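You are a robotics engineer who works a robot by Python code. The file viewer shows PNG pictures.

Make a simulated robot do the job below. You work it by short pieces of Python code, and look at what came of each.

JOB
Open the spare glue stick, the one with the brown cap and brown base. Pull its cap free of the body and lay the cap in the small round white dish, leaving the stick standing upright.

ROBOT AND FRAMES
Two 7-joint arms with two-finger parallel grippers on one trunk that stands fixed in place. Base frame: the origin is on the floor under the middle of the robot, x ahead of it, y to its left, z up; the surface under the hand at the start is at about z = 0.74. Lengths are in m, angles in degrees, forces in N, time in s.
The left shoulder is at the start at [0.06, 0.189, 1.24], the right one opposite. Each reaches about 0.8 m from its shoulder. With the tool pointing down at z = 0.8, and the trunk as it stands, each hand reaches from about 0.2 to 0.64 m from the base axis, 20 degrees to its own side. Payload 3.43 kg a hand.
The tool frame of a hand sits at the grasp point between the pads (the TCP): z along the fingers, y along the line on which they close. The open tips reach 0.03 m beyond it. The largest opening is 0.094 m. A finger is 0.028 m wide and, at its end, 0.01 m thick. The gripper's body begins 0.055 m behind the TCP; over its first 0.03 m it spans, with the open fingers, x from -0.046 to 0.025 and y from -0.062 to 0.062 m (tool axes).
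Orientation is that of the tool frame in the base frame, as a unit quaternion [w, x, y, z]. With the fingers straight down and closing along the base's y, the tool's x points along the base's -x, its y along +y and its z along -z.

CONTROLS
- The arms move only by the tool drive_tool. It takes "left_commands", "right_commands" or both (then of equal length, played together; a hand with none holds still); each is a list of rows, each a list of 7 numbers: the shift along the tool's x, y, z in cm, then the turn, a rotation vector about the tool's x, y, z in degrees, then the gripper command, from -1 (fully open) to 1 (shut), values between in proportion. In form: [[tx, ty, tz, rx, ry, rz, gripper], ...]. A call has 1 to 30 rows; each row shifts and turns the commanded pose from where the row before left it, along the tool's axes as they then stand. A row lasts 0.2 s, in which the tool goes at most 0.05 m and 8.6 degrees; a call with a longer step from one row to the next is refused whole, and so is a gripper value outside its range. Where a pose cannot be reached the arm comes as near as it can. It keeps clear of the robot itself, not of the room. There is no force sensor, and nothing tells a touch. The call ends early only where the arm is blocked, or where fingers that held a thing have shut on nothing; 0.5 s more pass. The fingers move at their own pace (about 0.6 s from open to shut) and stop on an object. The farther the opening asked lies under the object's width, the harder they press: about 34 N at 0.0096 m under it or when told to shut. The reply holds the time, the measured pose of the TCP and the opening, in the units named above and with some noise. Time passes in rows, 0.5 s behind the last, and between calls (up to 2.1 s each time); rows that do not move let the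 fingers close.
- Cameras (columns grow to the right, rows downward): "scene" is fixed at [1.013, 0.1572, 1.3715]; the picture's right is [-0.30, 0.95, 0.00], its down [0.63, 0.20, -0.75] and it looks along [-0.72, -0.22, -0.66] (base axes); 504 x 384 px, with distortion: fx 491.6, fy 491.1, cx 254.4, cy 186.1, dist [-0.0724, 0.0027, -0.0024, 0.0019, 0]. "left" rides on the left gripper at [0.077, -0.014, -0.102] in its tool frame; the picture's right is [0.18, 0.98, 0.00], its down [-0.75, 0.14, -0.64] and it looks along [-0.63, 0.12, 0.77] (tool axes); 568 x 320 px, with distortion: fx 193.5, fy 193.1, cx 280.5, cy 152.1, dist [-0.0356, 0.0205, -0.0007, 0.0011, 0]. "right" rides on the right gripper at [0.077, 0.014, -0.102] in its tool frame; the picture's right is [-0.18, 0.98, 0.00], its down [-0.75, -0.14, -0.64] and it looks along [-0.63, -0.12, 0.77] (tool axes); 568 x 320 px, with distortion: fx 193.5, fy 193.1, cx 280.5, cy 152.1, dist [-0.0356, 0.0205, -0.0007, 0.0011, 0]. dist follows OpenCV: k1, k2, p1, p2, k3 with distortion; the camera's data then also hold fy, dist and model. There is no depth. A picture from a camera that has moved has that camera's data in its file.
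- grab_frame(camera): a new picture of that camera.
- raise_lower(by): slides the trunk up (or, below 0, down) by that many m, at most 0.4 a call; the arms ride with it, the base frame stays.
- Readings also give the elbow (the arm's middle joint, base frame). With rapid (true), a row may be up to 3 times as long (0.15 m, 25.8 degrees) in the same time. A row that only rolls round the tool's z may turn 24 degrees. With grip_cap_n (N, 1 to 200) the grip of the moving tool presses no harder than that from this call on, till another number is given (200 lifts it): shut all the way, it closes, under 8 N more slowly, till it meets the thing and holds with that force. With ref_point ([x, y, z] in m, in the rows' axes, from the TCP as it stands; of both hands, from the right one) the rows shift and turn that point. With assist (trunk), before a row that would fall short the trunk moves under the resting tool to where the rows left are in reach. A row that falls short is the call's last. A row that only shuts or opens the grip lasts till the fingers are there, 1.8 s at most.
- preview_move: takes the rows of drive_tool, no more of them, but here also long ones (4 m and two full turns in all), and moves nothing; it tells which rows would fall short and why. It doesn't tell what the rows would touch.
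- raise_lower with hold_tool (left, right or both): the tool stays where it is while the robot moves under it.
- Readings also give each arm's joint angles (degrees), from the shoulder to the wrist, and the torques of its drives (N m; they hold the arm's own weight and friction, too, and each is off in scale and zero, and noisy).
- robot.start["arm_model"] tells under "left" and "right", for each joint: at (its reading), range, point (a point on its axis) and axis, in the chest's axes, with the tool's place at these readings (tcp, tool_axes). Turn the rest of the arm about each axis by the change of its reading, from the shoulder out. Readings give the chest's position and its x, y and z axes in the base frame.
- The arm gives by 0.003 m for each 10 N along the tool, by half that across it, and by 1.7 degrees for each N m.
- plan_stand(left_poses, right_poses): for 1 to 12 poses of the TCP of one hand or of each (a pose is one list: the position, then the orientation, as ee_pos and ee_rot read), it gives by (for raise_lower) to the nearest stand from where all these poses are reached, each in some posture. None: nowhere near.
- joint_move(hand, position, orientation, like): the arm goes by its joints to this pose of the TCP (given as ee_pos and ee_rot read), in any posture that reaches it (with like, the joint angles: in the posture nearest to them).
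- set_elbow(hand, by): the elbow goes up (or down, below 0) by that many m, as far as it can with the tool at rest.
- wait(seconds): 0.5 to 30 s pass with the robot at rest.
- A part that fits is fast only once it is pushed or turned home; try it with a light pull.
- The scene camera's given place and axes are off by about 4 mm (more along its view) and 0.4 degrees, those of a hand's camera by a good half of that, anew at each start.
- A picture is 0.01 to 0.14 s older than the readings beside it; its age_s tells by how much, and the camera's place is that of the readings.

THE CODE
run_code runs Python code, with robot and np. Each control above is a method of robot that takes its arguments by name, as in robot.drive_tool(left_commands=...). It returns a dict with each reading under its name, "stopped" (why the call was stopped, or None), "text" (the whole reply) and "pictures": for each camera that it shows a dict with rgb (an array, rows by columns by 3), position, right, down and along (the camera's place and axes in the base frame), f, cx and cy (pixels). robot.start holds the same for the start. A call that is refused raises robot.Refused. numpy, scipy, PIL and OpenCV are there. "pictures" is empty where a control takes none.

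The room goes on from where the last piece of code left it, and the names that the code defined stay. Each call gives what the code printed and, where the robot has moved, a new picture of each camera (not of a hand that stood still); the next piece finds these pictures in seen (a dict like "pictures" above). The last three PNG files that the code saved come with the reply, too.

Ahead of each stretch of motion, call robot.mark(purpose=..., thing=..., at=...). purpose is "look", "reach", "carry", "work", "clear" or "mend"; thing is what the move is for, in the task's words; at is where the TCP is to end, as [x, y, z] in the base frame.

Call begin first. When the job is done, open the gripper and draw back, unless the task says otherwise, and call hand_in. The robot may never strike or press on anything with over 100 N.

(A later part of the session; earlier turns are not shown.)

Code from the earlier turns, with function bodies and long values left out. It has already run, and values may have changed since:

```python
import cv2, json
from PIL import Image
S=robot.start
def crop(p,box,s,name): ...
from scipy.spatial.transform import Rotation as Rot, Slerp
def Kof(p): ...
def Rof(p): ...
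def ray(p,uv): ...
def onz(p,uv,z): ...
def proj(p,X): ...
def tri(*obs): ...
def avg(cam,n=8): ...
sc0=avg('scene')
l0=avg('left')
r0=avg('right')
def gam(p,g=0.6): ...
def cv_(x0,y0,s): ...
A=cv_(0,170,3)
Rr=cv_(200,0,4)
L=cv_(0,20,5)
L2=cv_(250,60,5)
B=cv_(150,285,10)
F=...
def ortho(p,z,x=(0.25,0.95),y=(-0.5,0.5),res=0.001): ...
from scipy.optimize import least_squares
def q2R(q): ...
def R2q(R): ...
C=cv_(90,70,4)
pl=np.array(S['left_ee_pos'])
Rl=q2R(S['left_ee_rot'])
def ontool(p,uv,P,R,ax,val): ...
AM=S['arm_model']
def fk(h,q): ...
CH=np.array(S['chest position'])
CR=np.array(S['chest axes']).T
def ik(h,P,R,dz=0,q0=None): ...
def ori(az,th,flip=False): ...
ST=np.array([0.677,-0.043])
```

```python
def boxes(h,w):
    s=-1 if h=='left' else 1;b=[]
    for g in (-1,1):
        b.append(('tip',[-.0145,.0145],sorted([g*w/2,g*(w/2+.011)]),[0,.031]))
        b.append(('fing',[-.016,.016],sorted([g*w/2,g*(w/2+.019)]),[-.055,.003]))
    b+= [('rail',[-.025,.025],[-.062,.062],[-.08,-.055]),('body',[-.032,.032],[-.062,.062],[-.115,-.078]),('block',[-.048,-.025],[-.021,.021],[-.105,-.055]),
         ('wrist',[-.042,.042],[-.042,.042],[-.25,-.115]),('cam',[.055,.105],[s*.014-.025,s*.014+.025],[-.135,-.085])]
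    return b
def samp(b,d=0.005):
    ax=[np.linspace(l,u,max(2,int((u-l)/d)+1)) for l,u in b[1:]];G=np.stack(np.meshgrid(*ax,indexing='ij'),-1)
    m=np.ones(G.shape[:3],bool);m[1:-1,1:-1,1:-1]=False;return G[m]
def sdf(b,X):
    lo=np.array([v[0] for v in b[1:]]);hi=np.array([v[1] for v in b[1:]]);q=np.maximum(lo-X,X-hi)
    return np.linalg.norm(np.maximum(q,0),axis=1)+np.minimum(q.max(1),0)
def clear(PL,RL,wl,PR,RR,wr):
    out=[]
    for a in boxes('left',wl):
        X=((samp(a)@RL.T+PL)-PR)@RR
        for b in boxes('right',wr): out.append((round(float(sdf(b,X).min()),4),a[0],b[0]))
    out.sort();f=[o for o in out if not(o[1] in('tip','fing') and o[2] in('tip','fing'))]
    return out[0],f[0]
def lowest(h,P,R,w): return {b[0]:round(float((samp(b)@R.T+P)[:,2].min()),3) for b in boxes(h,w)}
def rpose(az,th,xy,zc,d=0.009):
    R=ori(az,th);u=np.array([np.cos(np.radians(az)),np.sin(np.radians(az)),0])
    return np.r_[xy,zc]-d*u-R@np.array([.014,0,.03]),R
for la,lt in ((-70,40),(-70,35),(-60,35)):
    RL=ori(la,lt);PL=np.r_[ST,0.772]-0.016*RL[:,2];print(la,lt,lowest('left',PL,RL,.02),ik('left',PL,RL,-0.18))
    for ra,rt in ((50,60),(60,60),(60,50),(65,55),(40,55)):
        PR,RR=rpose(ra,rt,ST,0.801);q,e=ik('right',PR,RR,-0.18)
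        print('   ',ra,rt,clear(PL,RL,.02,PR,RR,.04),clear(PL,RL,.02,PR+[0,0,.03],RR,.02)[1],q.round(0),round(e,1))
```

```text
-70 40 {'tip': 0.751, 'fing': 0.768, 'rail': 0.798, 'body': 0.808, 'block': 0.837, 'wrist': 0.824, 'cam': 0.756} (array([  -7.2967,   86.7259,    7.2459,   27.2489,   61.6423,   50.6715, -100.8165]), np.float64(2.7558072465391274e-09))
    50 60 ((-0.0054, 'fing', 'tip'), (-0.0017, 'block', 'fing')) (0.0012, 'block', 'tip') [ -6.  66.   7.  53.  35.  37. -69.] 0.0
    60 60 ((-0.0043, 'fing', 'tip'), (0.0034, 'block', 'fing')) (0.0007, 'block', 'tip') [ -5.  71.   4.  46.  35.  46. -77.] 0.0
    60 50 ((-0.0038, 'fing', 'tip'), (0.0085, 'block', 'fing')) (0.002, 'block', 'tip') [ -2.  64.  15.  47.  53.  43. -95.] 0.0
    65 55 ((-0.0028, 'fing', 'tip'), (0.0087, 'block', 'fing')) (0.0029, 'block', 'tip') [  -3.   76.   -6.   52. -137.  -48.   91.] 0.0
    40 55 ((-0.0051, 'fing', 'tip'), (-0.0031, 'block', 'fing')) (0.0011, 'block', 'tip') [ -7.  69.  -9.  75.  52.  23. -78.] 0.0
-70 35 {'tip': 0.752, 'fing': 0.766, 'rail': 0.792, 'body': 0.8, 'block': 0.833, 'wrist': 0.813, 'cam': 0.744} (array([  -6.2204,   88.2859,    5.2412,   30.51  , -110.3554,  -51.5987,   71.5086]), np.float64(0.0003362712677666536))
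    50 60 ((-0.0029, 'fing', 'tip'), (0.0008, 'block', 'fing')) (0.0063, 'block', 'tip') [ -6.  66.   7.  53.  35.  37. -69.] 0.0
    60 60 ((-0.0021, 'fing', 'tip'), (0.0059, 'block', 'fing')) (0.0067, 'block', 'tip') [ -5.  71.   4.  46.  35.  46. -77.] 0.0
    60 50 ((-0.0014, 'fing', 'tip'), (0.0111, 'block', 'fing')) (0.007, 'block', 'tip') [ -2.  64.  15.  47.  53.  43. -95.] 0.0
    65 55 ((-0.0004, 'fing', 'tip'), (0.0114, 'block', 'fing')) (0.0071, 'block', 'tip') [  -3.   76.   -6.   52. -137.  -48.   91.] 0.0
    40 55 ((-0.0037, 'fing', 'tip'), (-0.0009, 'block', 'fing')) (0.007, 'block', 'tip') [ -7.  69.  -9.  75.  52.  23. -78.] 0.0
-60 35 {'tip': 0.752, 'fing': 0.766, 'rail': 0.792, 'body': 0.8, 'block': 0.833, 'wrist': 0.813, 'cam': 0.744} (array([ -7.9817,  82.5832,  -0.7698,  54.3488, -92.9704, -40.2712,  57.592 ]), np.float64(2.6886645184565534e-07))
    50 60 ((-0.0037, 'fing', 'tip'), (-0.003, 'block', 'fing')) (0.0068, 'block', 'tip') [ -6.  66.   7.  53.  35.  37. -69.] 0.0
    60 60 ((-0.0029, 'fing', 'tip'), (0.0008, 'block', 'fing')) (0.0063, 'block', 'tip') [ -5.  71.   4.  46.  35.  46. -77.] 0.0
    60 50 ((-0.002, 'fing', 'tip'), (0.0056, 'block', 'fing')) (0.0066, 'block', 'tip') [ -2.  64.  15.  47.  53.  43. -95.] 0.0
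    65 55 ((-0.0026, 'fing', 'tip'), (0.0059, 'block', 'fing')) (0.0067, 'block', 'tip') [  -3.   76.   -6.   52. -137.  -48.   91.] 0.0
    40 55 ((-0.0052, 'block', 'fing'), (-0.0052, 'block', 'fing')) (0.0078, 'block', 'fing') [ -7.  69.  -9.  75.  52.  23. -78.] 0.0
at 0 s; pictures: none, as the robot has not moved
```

```python
for la,lt in ((-70,22),(-60,22),(-60,20),(-50,22)):
    RL=ori(la,lt,True);PL=np.r_[ST,0.772]-0.016*RL[:,2];print(la,lt,lowest('left',PL,RL,.02))
    for dz in (-0.15,-0.2,-0.25):
        q,e=ik('left',PL,RL,dz,[-8,80,10,40,80,40,65]);print('  dz',dz,q.round(0),round(e,1),'wrist',fk('left',q)[2][5]+CH+[0,0,dz])
    for ra,rt in ((30,60),(40,60),(50,60),(60,60),(60,50),(50,65),(50,50)):
        PR,RR=rpose(ra,rt,ST,0.801);q,e=ik('right',PR,RR,-0.2,[-5,70,0,50,35,40,-70])
        print('   ',ra,rt,clear(PL,RL,.02,PR,RR,.04),clear(PL,RL,.02,PR+[0,0,.03],RR,.02)[1],q.round(0),round(e,1))
```

```text
-70 22 {'tip': 0.753, 'fing': 0.762, 'rail': 0.775, 'body': 0.778, 'block': 0.754, 'wrist': 0.782, 'cam': 0.861}
  dz -0.15 [ -5. 106. -12.  35.  87.  55.  57.] 7.9 wrist [0.5997 0.1437 0.8603]
  dz -0.2 [ -5.  94. -12.  51.  89.  55.  52.] 7.5 wrist [0.6012 0.1438 0.8606]
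  dz -0.25 [ -5.  85. -12.  60.  89.  55.  53.] 7.5 wrist [0.6011 0.1438 0.8606]
    30 60 ((0.0011, 'fing', 'tip'), (0.0173, 'cam', 'rail')) (0.0224, 'cam', 'rail') [-10.  63.  -2.  69.  26.  23. -42.] 0.0
    40 60 ((0.0014, 'fing', 'tip'), (0.0229, 'rail', 'tip')) (0.031, 'cam', 'rail') [ -8.  65.  -3.  66.  32.  30. -57.] 0.0
    50 60 ((0.0023, 'fing', 'tip'), (0.0228, 'rail', 'tip')) (0.0378, 'rail', 'tip') [ -6.  66.   0.  58.  34.  38. -68.] 0.0
    60 60 ((0.0042, 'fing', 'tip'), (0.0236, 'rail', 'tip')) (0.0376, 'rail', 'tip') [ -5.  68.   5.  46.  34.  48. -75.] 0.0
    60 50 ((0.0042, 'fing', 'tip'), (0.0243, 'rail', 'tip')) (0.0415, 'rail', 'tip') [ -2.  81. -26.  72.  54.  43. -96.] 0.0
    50 65 ((0.0023, 'fing', 'tip'), (0.0227, 'rail', 'tip')) (0.0323, 'cam', 'rail') [ -8.  70.  -2.  52.  24.  44. -58.] 0.0
    50 50 ((0.0023, 'fing', 'tip'), (0.0231, 'rail', 'tip')) (0.0408, 'rail', 'tip') [ -4.  68.  -8.  74.  62.  32. -96.] 0.0
-60 22 {'tip': 0.753, 'fing': 0.762, 'rail': 0.775, 'body': 0.778, 'block': 0.754, 'wrist': 0.782, 'cam': 0.861}
  dz -0.15 [ -6.  92.   4.  43. 102.  50.  44.] 0.0 wrist [0.575  0.1345 0.8558]
  dz -0.2 [-6. 76. 17. 43. 99. 48. 48.] 7.8 wrist [0.579  0.1302 0.8642]
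  dz -0.25 [-7. 68. 17. 49. 94. 47. 54.] 13.9 wrist [0.5841 0.1279 0.8693]
    30 60 ((0.0001, 'fing', 'tip'), (0.0071, 'cam', 'rail')) (0.0145, 'cam', 'rail') [-10.  63.  -2.  69.  26.  23. -42.] 0.0
    40 60 ((0.0011, 'fing', 'tip'), (0.0173, 'cam', 'rail')) (0.0224, 'cam', 'rail') [ -8.  65.  -3.  66.  32.  30. -57.] 0.0
    50 60 ((0.0014, 'fing', 'tip'), (0.0229, 'rail', 'tip')) (0.031, 'cam', 'rail') [ -6.  66.   0.  58.  34.  38. -68.] 0.0
    60 60 ((0.0023, 'fing', 'tip'), (0.0228, 'rail', 'tip')) (0.0378, 'rail', 'tip') [ -5.  68.   5.  46.  34.  48. -75.] 0.0
    60 50 ((0.0023, 'fing', 'tip'), (0.0231, 'rail', 'tip')) (0.0408, 'rail', 'tip') [ -2.  81. -26.  72.  54.  43. -96.] 0.0
    50 65 ((0.0013, 'fing', 'tip'), (0.0194, 'cam', 'rail')) (0.0248, 'cam', 'rail') [ -8.  70.  -2.  52.  24.  44. -58.] 0.0
    50 50 ((0.0016, 'fing', 'tip'), (0.023, 'rail', 'tip')) (0.0397, 'cam', 'fing') [ -4.  68.  -8.  74.  62.  32. -96.] 0.0
-60 20 {'tip': 0.753, 'fing': 0.761, 'rail': 0.773, 'body': 0.774, 'block': 0.751, 'wrist': 0.777, 'cam': 0.858}
  dz -0.15 [ -6.  91.  10.  37. 103.  52.  44.] 0.0 wrist [0.5736 0.1369 0.8486]
  dz -0.2 [ -6.  77.  18.  43. 103.  52.  44.] 0.0 wrist [0.5735 0.1369 0.8486]
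  dz -0.25 [ -6.  67.  22.  47. 102.  51.  45.] 0.0 wrist [0.5734 0.137  0.8486]
    30 60 ((0.0008, 'fing', 'tip'), (0.0068, 'cam', 'rail')) (0.0179, 'cam', 'rail') [-10.  63.  -2.  69.  26.  23. -42.] 0.0
    40 60 ((0.0025, 'fing', 'tip'), (0.0179, 'cam', 'rail')) (0.025, 'cam', 'rail') [ -8.  65.  -3.  66.  32.  30. -57.] 0.0
    50 60 ((0.0024, 'fing', 'tip'), (0.0241, 'rail', 'tip')) (0.0334, 'cam', 'rail') [ -6.  66.   0.  58.  34.  38. -68.] 0.0
    60 60 ((0.003, 'fing', 'tip'), (0.0239, 'rail', 'tip')) (0.0403, 'rail', 'tip') [ -5.  68.   5.  46.  34.  48. -75.] 0.0
    60 50 ((0.003, 'fing', 'tip'), (0.0246, 'rail', 'tip')) (0.0433, 'rail', 'tip') [ -2.  81. -26.  72.  54.  43. -96.] 0.0
    50 65 ((0.0022, 'fing', 'tip'), (0.0207, 'cam', 'rail')) (0.0274, 'cam', 'rail') [ -8.  70.  -2.  52.  24.  44. -58.] 0.0
    50 50 ((0.0025, 'fing', 'tip'), (0.0245, 'rail', 'tip')) (0.0422, 'rail', 'tip') [ -4.  68.  -8.  74.  62.  32. -96.] 0.0
-50 22 {'tip': 0.753, 'fing': 0.762, 'rail': 0.775, 'body': 0.778, 'block': 0.754, 'wrist': 0.782, 'cam': 0.861}
  dz -0.15 [ -9.  77.  30.  35. 117.  44.  36.] 0.0 wrist [0.5457 0.1141 0.8557]
  dz -0.2 [ -9.  74.  12.  61. 122.  46.  30.] 0.0 wrist [0.5456 0.1141 0.8557]
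  dz -0.25 [ -8.  62.  23.  54. 109.  43.  44.] 11.9 wrist [0.5605 0.1187 0.8633]
    30 60 ((-0.0014, 'cam', 'rail'), (-0.0014, 'cam', 'rail')) (0.008, 'cam', 'rail') [-10.  63.  -2.  69.  26.  23. -42.] 0.0
    40 60 ((0.0001, 'fing', 'tip'), (0.0071, 'cam', 'rail')) (0.0145, 'cam', 'rail') [ -8.  65.  -3.  66.  32.  30. -57.] 0.0
    50 60 ((0.0011, 'fing', 'tip'), (0.0173, 'cam', 'rail')) (0.0224, 'cam', 'rail') [ -6.  66.   0.  58.  34.  38. -68.] 0.0
    60 60 ((0.0014, 'fing', 'tip'), (0.0229, 'rail', 'tip')) (0.031, 'cam', 'rail') [ -5.  68.   5.  46.  34.  48. -75.] 0.0
    60 50 ((0.0016, 'fing', 'tip'), (0.023, 'rail', 'tip')) (0.0397, 'cam', 'fing') [ -2.  81. -26.  72.  54.  43. -96.] 0.0
    50 65 ((0.0009, 'fing', 'tip'), (0.0092, 'cam', 'rail')) (0.0169, 'cam', 'rail') [ -8.  70.  -2.  52.  24.  44. -58.] 0.0
    50 50 ((0.0016, 'fing', 'tip'), (0.0222, 'rail', 'fing')) (0.0353, 'cam', 'rail') [ -4.  68.  -8.  74.  62.  32. -96.] 0.0
at 0 s; pictures: none, as the robot has not moved
```

```python
RL=ori(-60,21,True);PL=np.r_[ST,0.771]-0.016*RL[:,2]
PR,RR=rpose(52,60,ST,0.801)
PLpre=PL-0.05*RL[:,2]+[0,0,0.025]
PRpre=PR-0.06*RR[:,2]
DISH=np.array([0.527,-0.061])
PD,_=rpose(52,60,DISH,0.75)
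pose=lambda P,R:[float(v) for v in P]+R2q(R)
print(robot.plan_stand(left_poses=[pose(PL,RL),pose(PLpre,RL)],right_poses=[pose(PR,RR),pose(PRpre,RR),pose(PR+[0,0,.04],RR),pose(PD,RR)])['text'])
print(PL,PLpre,PR,PRpre,PD)
for dz in (-0.16,-0.19):
  for h,way in (('left',[(PLpre,RL),(PL,RL)]),('right',[(PRpre,RR),(PR,RR),(PR+[0,0,.04],RR),(PD,RR)])):
    P0=np.array(S[h+'_ee_pos'])+[0,0,dz];R0=q2R(S[h+'_ee_rot']);q=np.array(AM[h]['at'])
    for k,(P1,R1) in enumerate(way):
        sl=Slerp([0,1],Rot.from_matrix([R0,R1]))
        for t in (np.linspace(0,1,7)[1:] if k==0 else [1]):
            P=P0+(P1-P0)*t;R=sl(t).as_matrix();q,e=ik(h,P,R,dz,q)
            print(dz,h,k,round(t,2),q.round(0),round(e,1),'wrist',(P-0.205*R[:,2]).round(3),'low',min(lowest(h,P,R,.07).values()))
        P0,R0=P1,R1
```

```text
by: -0.3
[ 0.6695 -0.0301  0.7767] [0.6462 0.0104 0.8197] [ 0.6697 -0.0524  0.834 ] [ 0.6512 -0.076   0.8859] [ 0.5197 -0.0704  0.783 ]
-0.16 left 0 0.17 [-5. 34. 25. 89. 21. 38.  4.] 0.0 wrist [0.474 0.155 1.056] low 0.816
-0.16 left 0 0.33 [-1. 40. 29. 74. 36. 49.  9.] 0.0 wrist [0.515 0.18  1.032] low 0.803
-0.16 left 0 0.5 [ 1. 52. 21. 70. 51. 55. 15.] 0.2 wrist [0.54 0.2  1.  ] low 0.794
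-0.16 left 0 0.67 [  2.  74. -12.  84.  69.  55.  19.] 3.4 wrist [0.551 0.208 0.964] low 0.791
-0.16 left 0 0.83 [  1.  79. -12.  81.  87.  55.  26.] 5.9 wrist [0.553 0.201 0.926] low 0.791
-0.16 left 0 1.0 [ -1.  70.  23.  51. 103.  55.  37.] 0.0 wrist [0.55  0.176 0.893] low 0.795
-0.16 left 1 1 [ -6.  87.  14.  36. 102.  51.  45.] 0.0 wrist [0.574 0.136 0.85 ] low 0.752
-0.16 right 0 0.17 [ -2.  19.  39.  82.   4.  36. -10.] 0.0 wrist [ 0.466 -0.175  1.1  ] low 0.865
-0.16 right 0 0.33 [ -3.  24.  35.  78.  10.  33. -22.] 0.0 wrist [ 0.485 -0.169  1.096] low 0.863
-0.16 right 0 0.5 [ -3.  32.  27.  78.  17.  31. -36.] 0.0 wrist [ 0.507 -0.164  1.09 ] low 0.861
-0.16 right 0 0.67 [ -4.  38.  25.  71.  25.  32. -50.] 0.0 wrist [ 0.531 -0.161  1.082] low 0.858
-0.16 right 0 0.83 [ -4.  46.  19.  66.  32.  34. -64.] 0.0 wrist [ 0.558 -0.159  1.073] low 0.855
-0.16 right 0 1.0 [ -4.  53.  20.  52.  36.  40. -73.] 0.0 wrist [ 0.588 -0.157  1.063] low 0.852
-0.16 right 1 1 [ -6.  65.  17.  41.  34.  39. -70.] 0.0 wrist [ 0.607 -0.133  1.012] low 0.8
-0.16 right 2 1 [ -6.  62.  13.  47.  33.  41. -68.] 0.0 wrist [ 0.607 -0.133  1.052] low 0.84
-0.16 right 3 1 [ -6.  24.  78.  42.  58.  25. -97.] 0.0 wrist [ 0.457 -0.151  0.961] low 0.749
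-0.19 left 0 0.17 [-5. 33. 24. 89. 21. 39.  5.] 0.0 wrist [0.474 0.155 1.031] low 0.791
-0.19 left 0 0.33 [-1. 38. 31. 72. 35. 51. 11.] 0.0 wrist [0.515 0.18  1.012] low 0.783
-0.19 left 0 0.5 [ 1. 58.  2. 83. 51. 54. 14.] 0.0 wrist [0.54  0.2   0.985] low 0.779
-0.19 left 0 0.67 [  2.  71. -12.  86.  69.  55.  20.] 4.5 wrist [0.551 0.208 0.954] low 0.781
-0.19 left 0 0.83 [  1.  75. -12.  83.  86.  55.  27.] 6.1 wrist [0.553 0.201 0.921] low 0.786
-0.19 left 0 1.0 [ -1.  66.  20.  59. 103.  55.  37.] 0.0 wrist [0.55  0.176 0.893] low 0.795
-0.19 left 1 1 [ -6.  81.  12.  46. 103.  51.  43.] 0.0 wrist [0.574 0.136 0.85 ] low 0.752
-0.19 right 0 0.17 [ -2.  23.  31.  88.   4.  34. -10.] 0.0 wrist [ 0.466 -0.175  1.075] low 0.84
-0.19 right 0 0.33 [ -3.  27.  27.  84.  10.  33. -22.] 0.0 wrist [ 0.485 -0.169  1.076] low 0.843
-0.19 right 0 0.5 [ -3.  33.  22.  81.  17.  32. -36.] 0.0 wrist [ 0.507 -0.164  1.075] low 0.846
-0.19 right 0 0.67 [ -4.  38.  19.  76.  24.  33. -49.] 0.0 wrist [ 0.531 -0.161  1.072] low 0.848
-0.19 right 0 0.83 [ -4.  49.   6.  75.  31.  35. -63.] 0.0 wrist [ 0.558 -0.159  1.068] low 0.85
-0.19 right 0 1.0 [ -4.  64. -14.  77.  38.  37. -76.] 4.8 wrist [ 0.588 -0.157  1.063] low 0.852
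-0.19 right 1 1 [ -6.  74. -13.  64.  35.  38. -71.] 0.0 wrist [ 0.607 -0.133  1.012] low 0.8
-0.19 right 2 1 [ -6.  70. -13.  65.  33.  42. -68.] 0.0 wrist [ 0.607 -0.133  1.052] low 0.84
-0.19 right 3 1 [  -6.   57.   -4.  109.   98.   21. -141.] 0.0 wrist [ 0.457 -0.151  0.961] low 0.749
at 0 s; pictures: scene
```

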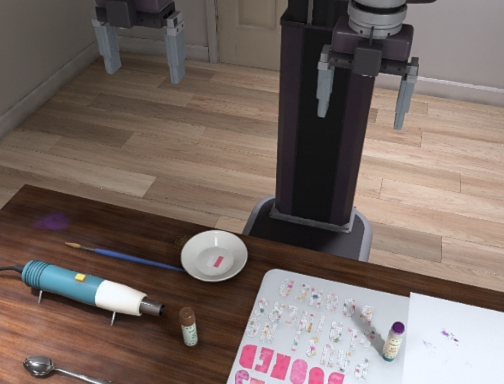

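```python
print('right',robot.plan_stand(right_poses=[pose(PR,RR),pose(PRpre,RR),pose(PR+[0,0,.04],RR),pose(PD,RR)])['text'])
for ra,rt in ((52,60),(52,55),(55,52),(50,50),(58,50),(60,55)):
    P,R=rpose(ra,rt,ST,0.801);Pd,_=rpose(ra,rt,DISH,0.75)
    print('R',ra,rt,robot.plan_stand(right_poses=[pose(P,R),pose(P-.06*R[:,2],R),pose(P+[0,0,.04],R),pose(Pd,R)])['text'])
for la,lt in ((-60,21),(-55,21),(-52,21),(-50,21),(-45,21)):
    R=ori(la,lt,True);P=np.r_[ST,0.771]-0.016*R[:,2];Pp=P-0.045*R[:,2]+[0,0,0.02]
    print('L',la,lt,robot.plan_stand(left_poses=[pose(P,R)])['text'],robot.plan_stand(left_poses=[pose(P,R),pose(Pp,R)])['text'],ik('left',Pp,R,-.18,[-5,70,20,50,105,45,40]))
```

```text
right by: -0.2
R 52 60 by: -0.2
R 52 55 by: -0.2
R 55 52 by: -0.2
R 50 50 by: -0.2
R 58 50 by: -0.2
R 60 55 by: -0.2
L -60 21 by: -0.4 by: -0.4 (array([ -1.8139,  65.4714,  29.734 ,  46.7961, 101.9195,  54.1674,  40.162 ]), np.float64(3.6304856061049265e-08))
L -55 21 by: -0.4 by: -0.4 (array([ -3.3758,  56.6896,  46.6711,  38.1656, 107.5166,  49.7773,  39.4305]), np.float64(1.2727079921038176))
L -52 21 by: -0.4 by: -0.4 (array([ -4.3076,  69.9291,   9.2837,  73.7067, 119.8968,  52.7851,  24.9821]), np.float64(0.0831368825828925))
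L -50 21 by: -0.4 by: -0.4 (array([ -5.0484,  50.9182,  61.0419,  27.6111, 112.3216,  45.4836,  39.9671]), np.float64(0.03647481020857376))
L -45 21 by: -0.4 by: -0.4 (array([ -5.4414,  60.3656,  27.8093,  60.2672, 116.9048,  46.4157,  33.5792]), np.float64(20.812597603902372))
at 0 s; pictures: scene
```

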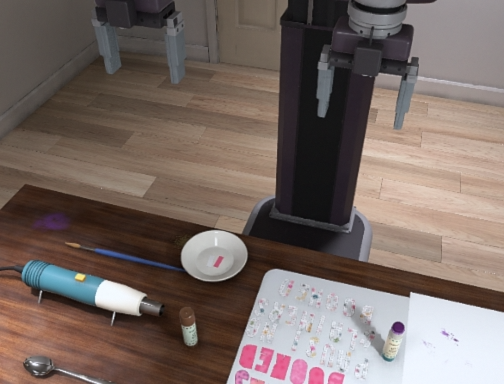

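```python
def rowto(P0,R0,P1,R1,g):
    return [float(v) for v in np.r_[R0.T@(P1-P0)*100,np.degrees(Rot.from_matrix(R0.T@R1).as_rotvec()),g]]
def G(w): return float(np.clip(1-2*w/0.094,-1,1))
def prev(h,way,dz):
    P0=np.array(S[h+'_ee_pos'])+[0,0,dz];R0=q2R(S[h+'_ee_rot']);rows=[]
    for P,R in way: rows.append(rowto(P0,R0,P,R,-1));P0,R0=P,R
    return robot.preview_move(**{h+'_commands':rows})['text']
for dz in (-0.15,-0.2,-0.25,-0.3):
    for la in (-60,-52):
        R=ori(la,21,True);P=np.r_[ST,0.771]-0.016*R[:,2];Pp=P-0.045*R[:,2]+[0,0,0.02]
        print(dz,'L',la,prev('left',[(Pp,R),(P,R)],dz))
    P,R=rpose(56,57,ST,0.801);Pd,_=rpose(56,57,DISH,0.75)
    print(dz,'R',prev('right',[(P-.06*R[:,2],R),(P,R),(P+[0,0,.04],R),(Pd+[0,0,.05],R),(Pd,R)],dz))
```

```text
-0.15 L -60 left hand would fall short: row 1, 2 (row 1: joint 6 at its end (1 is at the shoulder); short by 0.101 m and 49.0 degrees; another posture of the arm reaches the last pose; with assist the robot looks for a place from which the rows are in reach)
-0.15 L -52 every row is in reach
-0.15 R every row is in reach
-0.2 L -60 left hand would fall short: row 1, 2 (row 1: joint 6 at its end (1 is at the shoulder); short by 0.112 m and 56.0 degrees; another posture of the arm reaches the last pose; with assist the robot looks for a place from which the rows are in reach)
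-0.2 L -52 every row is in reach
-0.2 R every row is in reach
-0.25 L -60 left hand would fall short: row 1, 2 (row 1: joint 6 at its end (1 is at the shoulder); short by 0.13 m and 64.0 degrees; another posture of the arm reaches the last pose; with assist the robot looks for a place from which the rows are in reach)
-0.25 L -52 every row is in reach
-0.25 R every row is in reach
-0.3 L -60 left hand would fall short: row 1 (row 1: joint 6 at its end (1 is at the shoulder); short by 0.152 m and 72.0 degrees; another posture of the arm reaches the last pose; with assist the robot looks for a place from which the rows are in reach)
-0.3 L -52 every row is in reach
-0.3 R every row is in reach
at 0 s; pictures: scene
```

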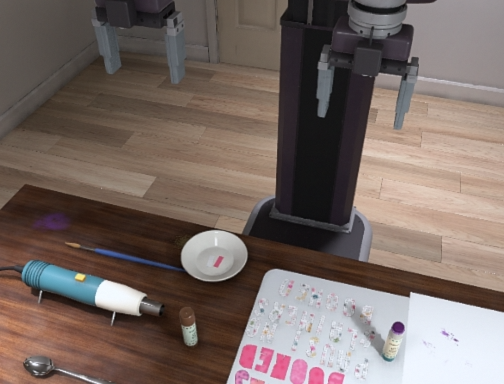

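```python
DZ=-0.16
RL=ori(-53,21,True);PL=np.r_[ST,0.771]-0.016*RL[:,2];PLpre=PL-0.045*RL[:,2]+[0,0,0.015]
PR,RR=rpose(58,56,ST,0.801);PRpre=PR-0.06*RR[:,2]
print(clear(PL,RL,.02,PR,RR,.04),clear(PLpre,RL,.05,PRpre,RR,.045))
OBS=[('purple',[.6,.628],[.215,.243],[.74,.822]),('dish',[.47,.585],[-.118,-.004],[.74,.772]),('gun',[.63,.685],[-.34,-.088],[.74,.805]),('stick',[.666,.688],[-.054,-.032],[.74,.822]),('table',[.44,1.1],[-.5,1],[.7,.744])]
def env(h,P,R,w):
    o=[]
    for b in boxes(h,w):
        X=samp(b,.008)@R.T+P
        o+=[(round(float(sdf(ob,X).min()),3),b[0],ob[0]) for ob in OBS]
    W=(P-.205*R[:,2])[None];o+=[(round(float(sdf(ob,W)[0]-.065),3),'W',ob[0]) for ob in OBS]
    return sorted(o)[:2]
def ease(n):
    t=np.arange(1,n+1)/n;return 0.35*t+0.65*(1-np.cos(np.pi*t))/2
def approach(h,P0,R0,P1,R1,qg,n,dz,arc=0):
    q0=np.array(AM[h]['at']);q1,e=ik(h,P1,R1,dz,qg);out=[]
    for t in ease(n):
        R=CR@fk(h,q0+(q1-q0)*t)[1];R=Rot.from_matrix(R).as_matrix()
        out.append((P0+(P1-P0)*t+[0,0,arc*np.sin(np.pi*t)],R))
    out[-1]=(P1,R1);return out
def torows(P0,R0,path,g):
    rows=[];g=np.broadcast_to(g,len(path))
    for (P,R),gi in zip(path,g): rows.append(rowto(P0,R0,P,R,gi));P0,R0=P,R
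    return rows
N=20;paths={};rows={}
for h,P1,R1,qg,arc in (('left',PLpre,RL,[-4,70,22,52,112,49,35],0.02),('right',PRpre,RR,[-4,55,18,55,40,42,-80],0)):
    P0=np.array(S[h+'_ee_pos'])+[0,0,DZ];R0=q2R(S[h+'_ee_rot']);q=np.array(AM[h]['at'])
    paths[h]=approach(h,P0,R0,P1,R1,qg,N,DZ,arc);rows[h]=torows(P0,R0,paths[h],-1)
    print(h,'max step',np.linalg.norm(np.array(rows[h])[:,:3],axis=1).max(),np.linalg.norm(np.array(rows[h])[:,3:6],axis=1).max())
    for P,R in paths[h][1::2]:
        q,e=ik(h,P,R,DZ,q);print(P,q.round(0),round(e,1),env(h,P,R,.08))
print([clear(*a,.08,*b,.08)[0] for a,b in zip(paths['left'][9::2],paths['right'][9::2])])
print(robot.preview_move(left_commands=rows['left'],right_commands=rows['right'])['text'])
```

```text
((0.0031, 'fing', 'tip'), (0.0233, 'rail', 'tip')) ((0.0422, 'tip', 'tip'), (0.0761, 'rail', 'tip'))
left max step 1.8135506598549698 9.39787232294885
[0.43   0.1233 0.8645] [ -8.  30.  21. 102.   5.  28.  10.] 0.0 [(0.087, 'tip', 'table'), (0.091, 'tip', 'table')]
[0.4482 0.113  0.8648] [ -7.  35.  15. 100.  13.  32.  13.] 0.0 [(0.084, 'tip', 'table'), (0.093, 'tip', 'table')]
[0.4722 0.0994 0.8644] [-6. 40. 13. 94. 23. 37. 17.] 0.0 [(0.079, 'tip', 'table'), (0.087, 'tip', 'dish')]
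[0.5003 0.0834 0.8619] [-4. 45. 12. 88. 34. 41. 23.] 0.0 [(0.073, 'tip', 'table'), (0.084, 'tip', 'dish')]
[0.5307 0.0661 0.856 ] [-2. 50. 10. 83. 47. 44. 28.] 0.0 [(0.066, 'tip', 'table'), (0.078, 'tip', 'dish')]
[0.561  0.0489 0.8466] [-1. 56. 10. 79. 63. 45. 30.] 0.0 [(0.054, 'tip', 'dish'), (0.058, 'tip', 'table')]
[0.5892 0.0329 0.835 ] [-1. 61. 11. 75. 79. 46. 31.] 0.0 [(0.027, 'tip', 'dish'), (0.048, 'tip', 'stick')]
[0.6131 0.0193 0.8234] [-2. 65. 12. 71. 95. 48. 30.] 0.0 [(0.017, 'tip', 'dish'), (0.03, 'fing', 'dish')]
[0.6313 0.009  0.8139] [ -3.  69.  13.  68. 107.  50.  29.] 0.0 [(0.019, 'tip', 'dish'), (0.024, 'fing', 'dish')]
[0.6427 0.0025 0.8079] [ -4.  72.  15.  65. 118.  53.  26.] 0.0 [(0.022, 'fing', 'dish'), (0.026, 'tip', 'dish')]
right max step 1.5606099525172337 4.668568298759477
[ 0.4576 -0.1789  0.8974] [-1. 18. 37. 86.  2. 38. -4.] 0.0 [(0.096, 'tip', 'dish'), (0.121, 'tip', 'table')]
[ 0.4742 -0.1707  0.8962] [ -1.  20.  37.  82.   6.  39. -11.] 0.0 [(0.096, 'tip', 'dish'), (0.118, 'tip', 'table')]
[ 0.4961 -0.16    0.8946] [ -1.  24.  36.  78.  10.  39. -20.] 0.0 [(0.095, 'tip', 'dish'), (0.114, 'tip', 'table')]
[ 0.5218 -0.1473  0.8928] [ -1.  27.  37.  72.  15.  40. -30.] 0.0 [(0.091, 'tip', 'gun'), (0.094, 'tip', 'dish')]
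[ 0.5495 -0.1337  0.8908] [ -1.  33.  32.  69.  21.  41. -43.] 0.0 [(0.065, 'tip', 'gun'), (0.086, 'fing', 'gun')]
[ 0.5772 -0.1201  0.8888] [ -1.  40.  25.  68.  28.  40. -55.] 0.0 [(0.05, 'tip', 'gun'), (0.073, 'fing', 'gun')]
[ 0.6028 -0.1075  0.8869] [ -1.  44.  25.  61.  33.  42. -66.] 0.0 [(0.042, 'tip', 'gun'), (0.066, 'fing', 'gun')]
[ 0.6247 -0.0967  0.8854] [ -1.  50.  19.  60.  38.  42. -76.] 0.0 [(0.042, 'tip', 'gun'), (0.061, 'tip', 'stick')]
[ 0.6413 -0.0886  0.8842] [ -1.  53.  19.  56.  42.  42. -83.] 0.0 [(0.044, 'tip', 'gun'), (0.054, 'tip', 'stick')]
[ 0.6517 -0.0835  0.8834] [ -1.  56.  17.  54.  44.  43. -87.] 0.0 [(0.045, 'tip', 'gun'), (0.051, 'tip', 'stick')]
[(0.1016, 'cam', 'body'), (0.0907, 'tip', 'tip'), (0.0735, 'tip', 'tip'), (0.0524, 'tip', 'tip'), (0.0402, 'tip', 'tip'), (0.0322, 'fing', 'tip')]
every row is in reach
at 0 s; pictures: scene
```

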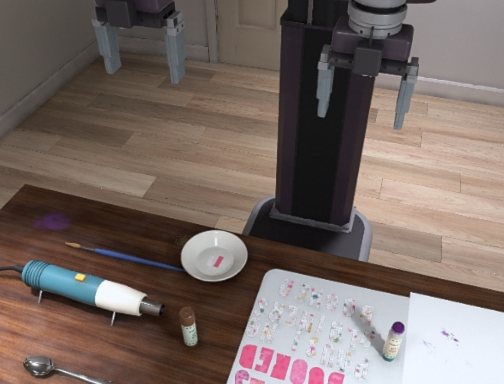

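```python
robot.mark(purpose="reach",thing="spare glue stick with the brown cap",at=[float(v) for v in PLpre])
r=robot.raise_lower(by=DZ);print(r['text'])
N=24;dz=r['chest position'][2]-CH[2]
for h,P1,R1,qg,arc,w in (('left',PLpre,RL,[-4,70,22,52,112,49,35],0.02,.052),('right',PRpre,RR,[-4,55,18,55,40,42,-80],0,.044)):
    P0=np.array(r[h+'_ee_pos']);R0=q2R(r[h+'_ee_rot'])
    paths[h]=approach(h,P0,R0,P1,R1,qg,N,dz,arc);rows[h]=torows(P0,R0,paths[h],np.interp(np.arange(N),[2,12],[-1,G(w)]))
t=robot.preview_move(left_commands=rows['left'],right_commands=rows['right'])['text'];print(t)
if t.startswith('every row'):
    r=robot.drive_tool(left_commands=rows['left'],right_commands=rows['right']);print(r['text'])
    def err(r,h,P,R): return ((np.array(r[h+'_ee_pos'])-P)*1000).round(1),np.degrees(Rot.from_matrix(q2R(r[h+'_ee_rot'])@R.T).as_rotvec()).round(2)
    print(err(r,'left',PLpre,RL),err(r,'right',PRpre,RR))
```

```text
time_s: 2.5
left_ee_pos: [0.4179, 0.1296, 0.8647]
left_ee_rot: [-0.001, 0.0, 1.0, 0.0]
left_gripper_width: 0.0941
left_joint angles: [-9.4, 26.4, 22.9, 105.1, 0.0, 25.6, 9.4]
left_joint torques: [-0.05, -11.31, -7.13, -2.68, -0.06, -0.14, -0.08]
left_elbow: [0.2689, 0.1525, 1.3026]
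right_ee_pos: [0.448, -0.1837, 0.8984]
right_ee_rot: [-0.001, 0.0, 1.0, 0.0]
right_gripper_width: 0.094
right_joint angles: [-0.9, 18.0, 34.2, 91.1, 0.0, 36.8, 0.9]
right_joint torques: [-0.17, -10.78, -9.61, -4.16, 0.04, -0.02, 0.08]
right_elbow: [0.2561, -0.1879, 1.3018]
trunk travel left (down, up): [-0.652, 0.338]
chest position: [0.0023, 0.0, 1.0785]
chest axes: [[1.0, 0.0, -0.0017], [0.0, 1.0, 0.0002], [0.0017, -0.0002, 1.0]]
every row is in reach
time_s: 8.5
left_ee_pos: [0.6427, 0.0015, 0.8088]
left_ee_rot: [0.254, 0.737, -0.37, 0.506]
left_gripper_width: 0.0516
left_joint angles: [-4.1, 67.6, 23.2, 60.0, 117.0, 52.5, 27.6]
left_joint torques: [-0.13, -16.81, -9.07, -3.53, 0.34, 0.83, -0.04]
left_elbow: [0.3665, 0.1654, 1.1017]
right_ee_pos: [0.6496, -0.0824, 0.8843]
right_ee_rot: [0.256, -0.464, 0.836, 0.142]
right_gripper_width: 0.044
right_joint angles: [-0.9, 49.9, 27.5, 47.4, 43.0, 43.5, -86.1]
right_joint torques: [-0.29, -15.92, -12.18, -5.5, 0.42, 0.01, 0.01]
right_elbow: [0.3441, -0.1854, 1.1818]
left joints allow a turn about the tool's z of: [220.0, -140.0]
right joints allow a turn about the tool's z of: [260.0, -90.0]
trunk travel left (down, up): [-0.652, 0.338]
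chest position: [0.0035, 0.0004, 1.0792]
chest axes: [[1.0, 0.0, -0.0026], [0.0, 1.0, 0.0001], [0.0026, -0.0001, 1.0]]
(array([-0. , -1. ,  0.9]), array([ 0.05,  0.03, -0.31])) (array([-2.1,  1.1,  0.9]), array([ 0.04, -0.03,  0.06]))
at 8 s; pictures: scene, right, left
```

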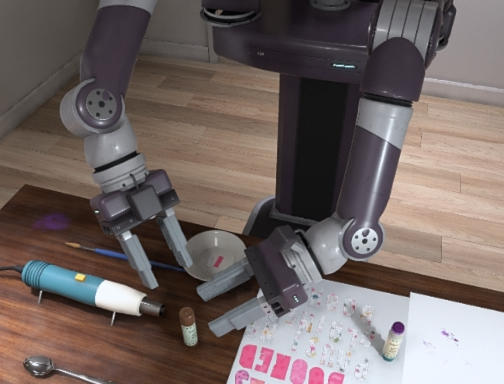

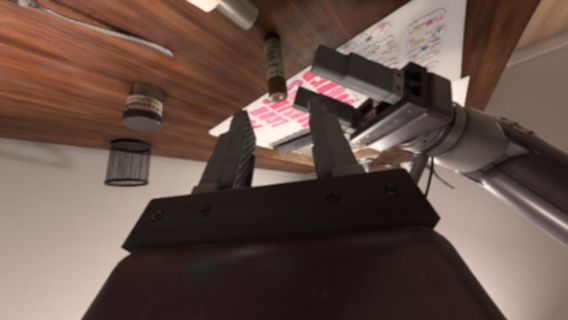

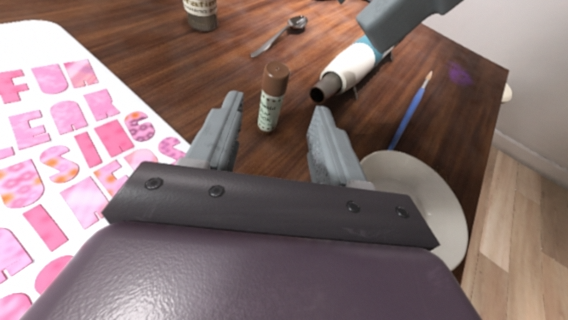

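```python
r1=r
sc1=avg('scene');l1=avg('left');rr1=avg('right')
crop(gam(l1,0.6),(200,45,360,165),9,'a.png')
crop(gam(rr1,0.5),(210,20,350,140),9,'b.png')
crop(gam(sc1,0.7),(80,150,420,370),4,'c.png')
g=robot.grab_frame(camera='left');print(g['text'])
for p in (l1,rr1): print(p['position'],Rof(p))
```

```text
taken
[0.6132 0.0652 0.9149] [[-0.7475 -0.6416  0.1722]
 [-0.6338  0.6113 -0.474 ]
 [ 0.199  -0.4634 -0.8636]]
[ 0.572  -0.1766  0.9269] [[-0.7527  0.6503  0.1032]
 [ 0.26    0.1496  0.954 ]
 [ 0.6049  0.7448 -0.2817]]
at 8 s; pictures: a.png, b.png, c.png
```

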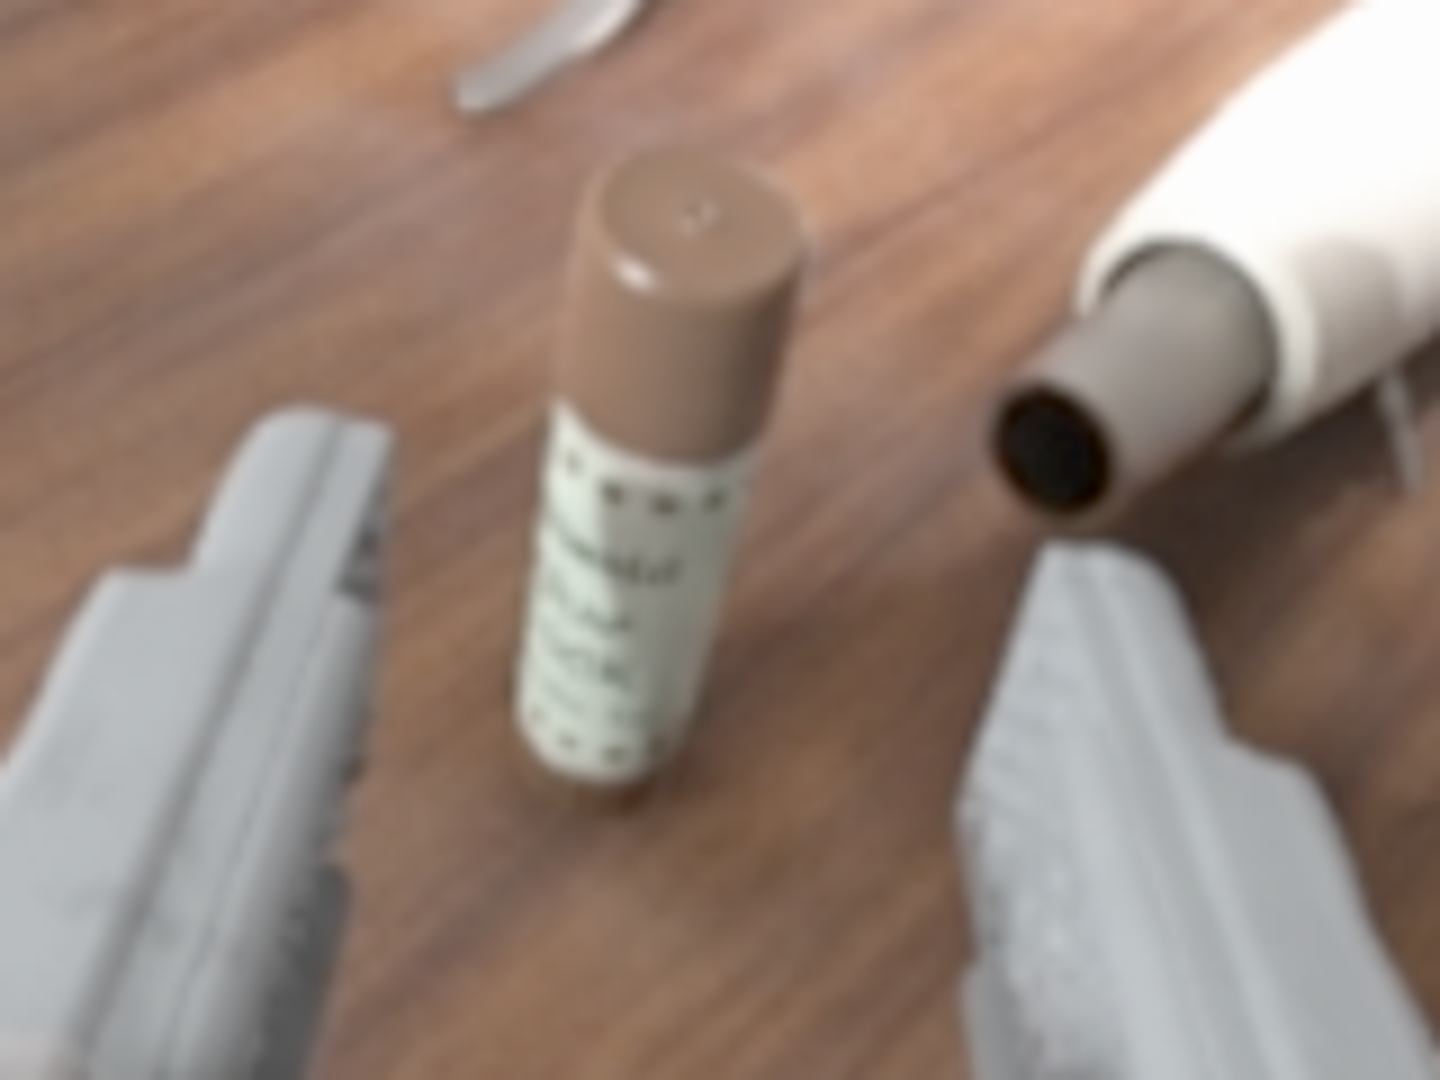

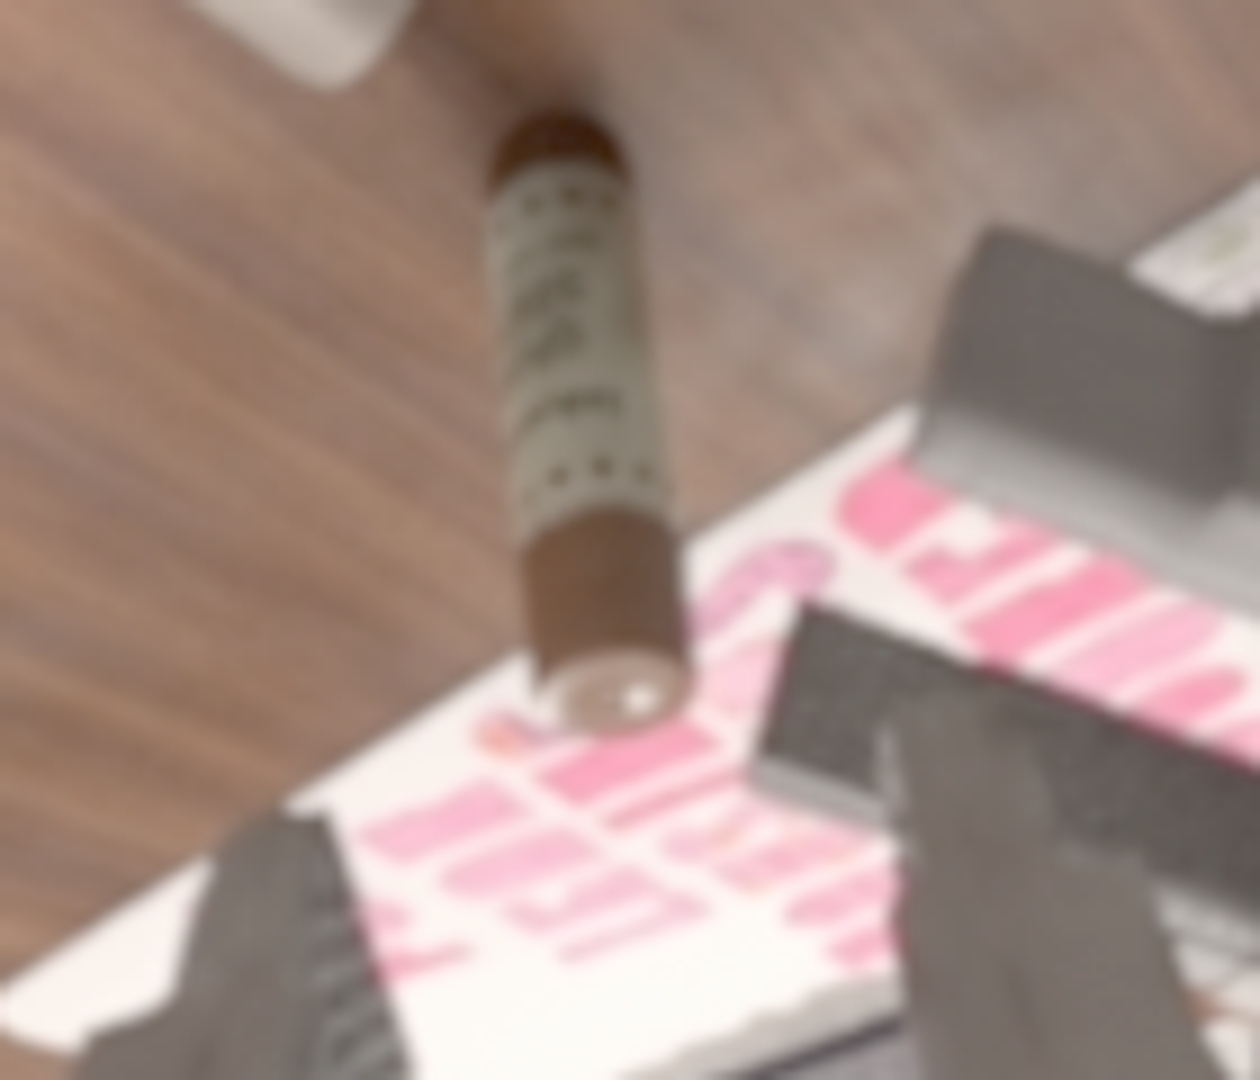

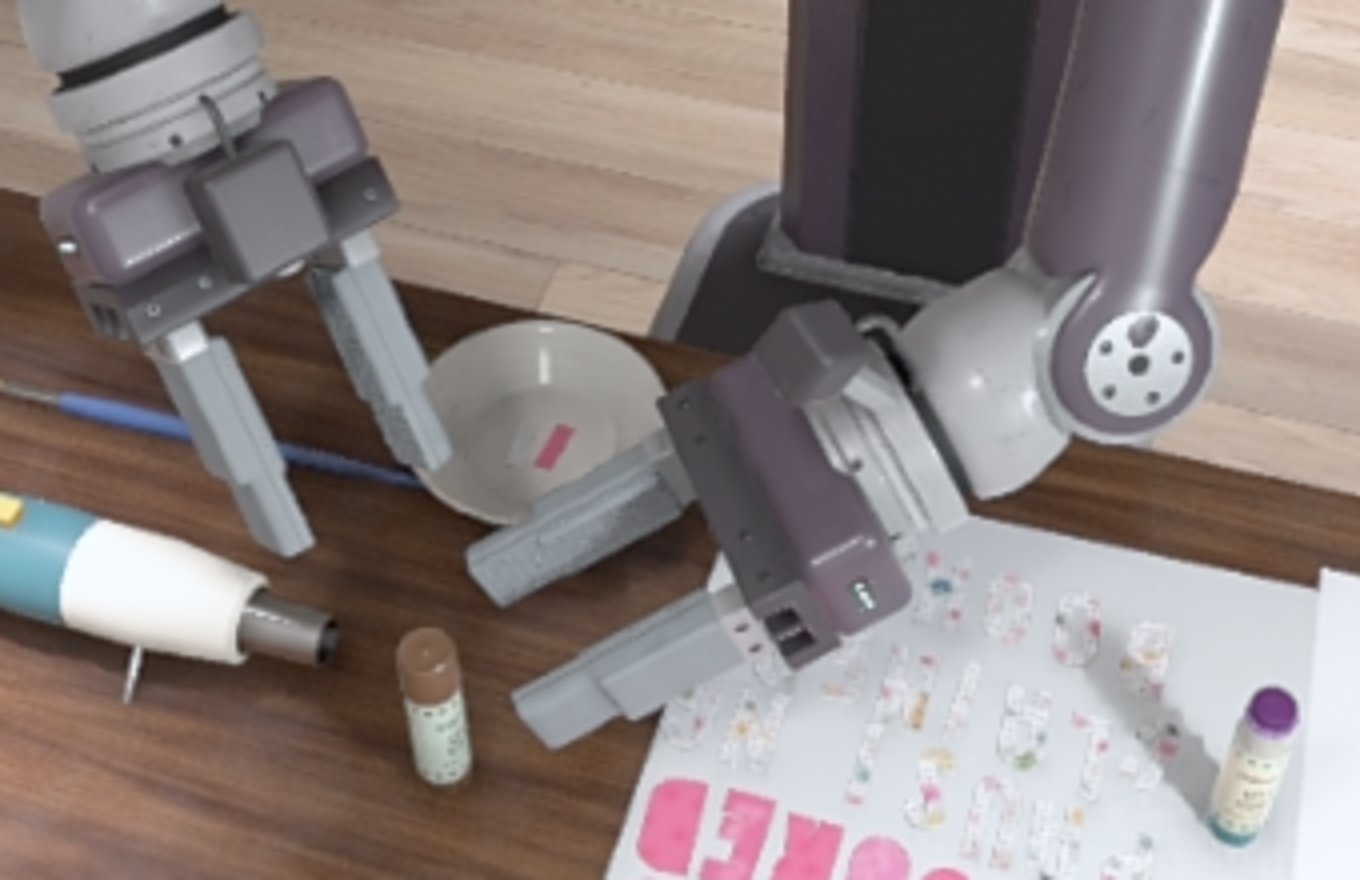

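```python
La=cv_(200,45,9);Rb=cv_(210,20,9);Sc=cv_(80,150,4)
def tp(r,h): return np.array(r[h+'_ee_pos']),q2R(r[h+'_ee_rot']),r[h+'_gripper_width']
def corr(p,d):
    q=dict(p);R=Rot.from_matrix(Rof(p)).as_matrix();q['position']=p['position']+R.T@d[:3]
    q['right'],q['down'],q['along']=Rot.from_rotvec(d[3:]).as_matrix()@R;return q
cid={id(sc0):0,id(sc1):0,id(l0):1,id(l1):1,id(r0):2,id(rr1):2}
TIP=[(l1,La(392,428),r1,'left',1,-1),(l1,La(1043,541),r1,'left',1,1),(l1,La(957,808),r1,'left',-1,1),
(l0,C(493,70),S,'left',1,-1),(l0,C(496,205),S,'left',-1,-1),(l0,C(1017,165),S,'left',1,1),(l0,C(967,275),S,'left',-1,1),
(rr1,Rb(328,812),r1,'right',1,-1),(rr1,Rb(897,700),r1,'right',1,1),(r0,Rr(58,463),S,'right',1,-1),(r0,Rr(576,370),S,'right',1,1),(r0,Rr(110,575),S,'right',-1,-1),
(rr1,Rb(806,602),r1,'left',-1,-1),(rr1,Rb(755,755),r1,'left',1,-1),
(sc1,Sc(470,568),r1,'left',1,1),(sc1,Sc(502,607),r1,'left',-1,1),(sc1,Sc(512,695),r1,'left',1,-1),(sc1,Sc(314,543),r1,'right',-1,-1),(sc1,Sc(432,470),r1,'right',-1,1)]
F2={k:list(v) for k,v in F.items() if k not in('nozzle','frame corner')}
F2['cap']=[(sc0,B(366,277)),(l1,La(697,215)),(rr1,Rb(615,694))]
F2['brush tip'].append((l1,(431.5,70)));F2['brush blue'].append((l1,(421,89)))
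F2['nozzle']=[(sc0,A(486,420)),(l1,La(1053,447))]
keys=list(F2);X0=np.concatenate([tri(*F2[k])[0] for k in keys])
def res(v):
    D=v[:18].reshape(3,6);hx,tz,dw=v[18:21];X=v[21:].reshape(-1,3);o=[]
    cc={id(p):corr(p,D[cid[id(p)]]) for p in (sc0,sc1,l0,l1,r0,rr1)}
    for p,uv,rr_,h,sx,sy in TIP:
        P,R,w=tp(rr_,h);o+=list((proj(cc[id(p)],P+R@[sx*hx,sy*(w/2+dw),tz])[0]-uv)/0.8)
    for k,x in zip(keys,X):
        for p,uv in F2[k]: o+=list((proj(cc[id(p)],x)[0]-uv)/0.6)
    for i,(sp,sr) in enumerate(((.005,.4),(.0025,.25),(.0025,.25))): o+=list(D[i,:3]/sp)+list(D[i,3:]/np.radians(sr))
    o+=[(hx-.014)/.002,(tz-.03)/.001,dw/.0005];return np.array(o)
s=least_squares(res,np.r_[np.zeros(18),.014,.03,0,X0],x_scale=0.001,loss='soft_l1')
D=s.x[:18].reshape(3,6);print(D[:,:3]*1000,np.degrees(D[:,3:]),s.x[18:21]);print(s.fun.round(1))
XX=dict(zip(keys,s.x[21:].reshape(-1,3)))
for k in keys: print(k,XX[k])
CI={'scene':0,'left':1,'right':2}
def cc(p,c): return corr(p,D[CI[c]])
cap=XX['cap']
def zat(p,uv,xy,rad):
    o,d=ray(p,uv);t=(np.linalg.norm(xy-o[:2])-rad)/np.linalg.norm(d[:2]);return (o+t*d)
for n,p,uv in (('rim',cc(l1,'left'),La(655,461)),('lab0',cc(l1,'left'),La(595,783)),('base',cc(l1,'left'),La(590,818)),('rim',cc(rr1,'right'),Rb(594,509)),('lab0',cc(rr1,'right'),Rb(558,159)),('base',cc(rr1,'right'),Rb(555,112)),('rim',cc(sc0,'scene'),B(385,411)),('lab0',cc(sc0,'scene'),B(415,610))): print(n,zat(p,uv,cap[:2],.01))
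for p,a,b in ((cc(l1,'left'),La(550,410),La(762,452)),(cc(l1,'left'),La(518,705),La(688,738)),(cc(rr1,'right'),Rb(520,555),Rb(680,535)),(cc(rr1,'right'),Rb(487,205),Rb(633,188))):
    u,v=zat(p,a,cap[:2],0),zat(p,b,cap[:2],0);print('dia',np.linalg.norm((u-v)[:2]),(u+v)/2)
```

```text
[[ 2.6586  2.3913 -4.2402]
 [ 2.635   3.3986  2.0907]
 [-0.2802  1.5324  0.5675]] [[-0.0269 -0.0209  0.0053]
 [ 0.1445 -0.3251  0.1333]
 [-0.1648 -0.028  -0.0818]] [0.0134 0.0289 0.0011]
[-0.6 -2.5  0.9 -1.5  0.4 -1.4  0.   2.3  0.4  1.1 -0.5  1.5 -0.5  2.2 -1.  -1.5 -3.2  0.4  1.6  0.8  1.5  1.9  0.9  0.3 -1.8 -1.5 -1.  -0.5  0.1  0.7 -0.
 -0.5 -0.2 -0.1 -0.   0.   0.1  0.2 -0.1 -0.1 -0.1 -0.1  0.2  0.1  0.  -0.1 -0.1 -0.   0.1  0.1 -0.  -0.  -0.   0.2  0.1 -0.1 -0.1  0.1  0.1  0.1 -0.  -0.1
  0.5 -0.2 -0.8  1.3 -0.2  0.3 -0.1  0.6 -1.2 -0.1  0.8 -0.8  0.3 -0.1  0.2 -0.2 -0.2 -0.1  0.2 -0.6  0.   0.3 -0.2  0.3  0.6  0.3 -0.4 -0.7  0.3 -0.2 -0.2
  0.1  0.5  0.1 -0.1 -0.6  0.2 -0.7  0.1  0.2  0.1 -0.1  0.5  0.5 -0.8 -0.1 -0.1  0.   1.1  1.4  0.8  0.6 -1.3  0.5 -0.1  0.6  0.2 -0.7 -0.1 -0.3 -0.3 -1.1
  2.2]
pink in dish [ 0.5288 -0.054   0.7477]
teal dot [0.5462 0.1136 0.7419]
teal dot2 [0.5957 0.041  0.7415]
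paper corner [0.4936 0.257  0.741 ]
brush tip [ 0.5705 -0.3223  0.7483]
brush blue [ 0.5672 -0.2659  0.7445]
switch [ 0.6585 -0.2223  0.7991]
purple top [0.6172 0.2335 0.8169]
purple stain [0.556  0.3102 0.7432]
cap [ 0.6794 -0.0391  0.8168]
nozzle [ 0.6592 -0.0914  0.7723]
rim [ 0.6733 -0.0311  0.7981]
lab0 [ 0.673  -0.0313  0.7471]
base [ 0.6728 -0.0315  0.7398]
rim [ 0.6733 -0.0471  0.7999]
lab0 [ 0.6729 -0.0467  0.7493]
base [ 0.6727 -0.0466  0.7419]
rim [ 0.6884 -0.0347  0.8001]
lab0 [ 0.6886 -0.0351  0.7497]
dia 0.02043256239132298 [ 0.679  -0.0389  0.7925]
dia 0.020321932561610176 [ 0.6787 -0.0391  0.746 ]
dia 0.018892831397342155 [ 0.6791 -0.0392  0.7973]
dia 0.018580292758666673 [ 0.6791 -0.0392  0.7447]
at 8 s; pictures: none, as the robot has not moved
```

```python
ST=np.array([0.6792,-0.0391])
PL=np.r_[ST,0.7705]-0.015*RL[:,2]
def line(P0,R0,P1,R1,n):
    sl=Slerp([0,1],Rot.from_matrix([R0,R1]));return [(P0+(P1-P0)*t,sl(min(t,1)).as_matrix()) for t in ease(n)]
P0,R0,_=tp(r,'left')
rw=torows(P0,R0,line(P0,R0,PL,RL,8),G(.052))
print(env('left',PL,RL,.052),lowest('left',PL,RL,.052))
t=robot.preview_move(left_commands=rw)['text'];print(t)
if t.startswith('every row'):
    robot.mark(purpose="reach",thing="body of the spare glue stick",at=[float(v) for v in PL])
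    r=robot.drive_tool(left_commands=rw);print(r['text']);print(err(r,'left',PL,RL))
    l2=avg('left',5);rr2=avg('right',5)
    crop(gam(l2,0.6),(200,45,360,185),8,'a.png');crop(gam(rr2,0.5),(210,0,390,140),8,'b.png')
```

```text
[(0.0, 'rail', 'dish'), (0.006, 'body', 'dish')] {'tip': 0.751, 'fing': 0.76, 'rail': 0.772, 'body': 0.774, 'block': 0.751, 'wrist': 0.778, 'cam': 0.858}
every row is in reach
time_s: 10.6
left_ee_pos: [0.6707, -0.0277, 0.7755]
left_ee_rot: [0.253, 0.739, -0.367, 0.506]
left_gripper_width: 0.0516
left_joint angles: [-7.4, 81.2, 15.8, 47.1, 115.8, 47.6, 34.4]
left_joint torques: [-0.08, -18.85, -9.18, -3.56, 0.49, 0.82, -0.1]
left_elbow: [0.367, 0.1491, 1.0491]
right_ee_pos: [0.6498, -0.0824, 0.884]
right_ee_rot: [0.256, -0.464, 0.836, 0.142]
right_gripper_width: 0.044
right_joint angles: [-0.9, 50.0, 27.5, 47.4, 43.0, 43.5, -86.1]
right_joint torques: [-0.1, -16.62, -11.65, -5.47, 0.49, -0.04, 0.04]
right_elbow: [0.3447, -0.1837, 1.1806]
left joints allow a turn about the tool's z of: [220.0, -140.0]
trunk travel left (down, up): [-0.652, 0.338]
chest position: [0.0037, 0.0003, 1.0792]
chest axes: [[1.0, 0.0, -0.0029], [0.0, 1.0, 0.0002], [0.0029, -0.0002, 1.0]]
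(array([-0.1,  0.2, -0.4]), array([0.02, 0.19, 0.08]))
at 11 s; pictures: scene, left, a.png, b.png
```

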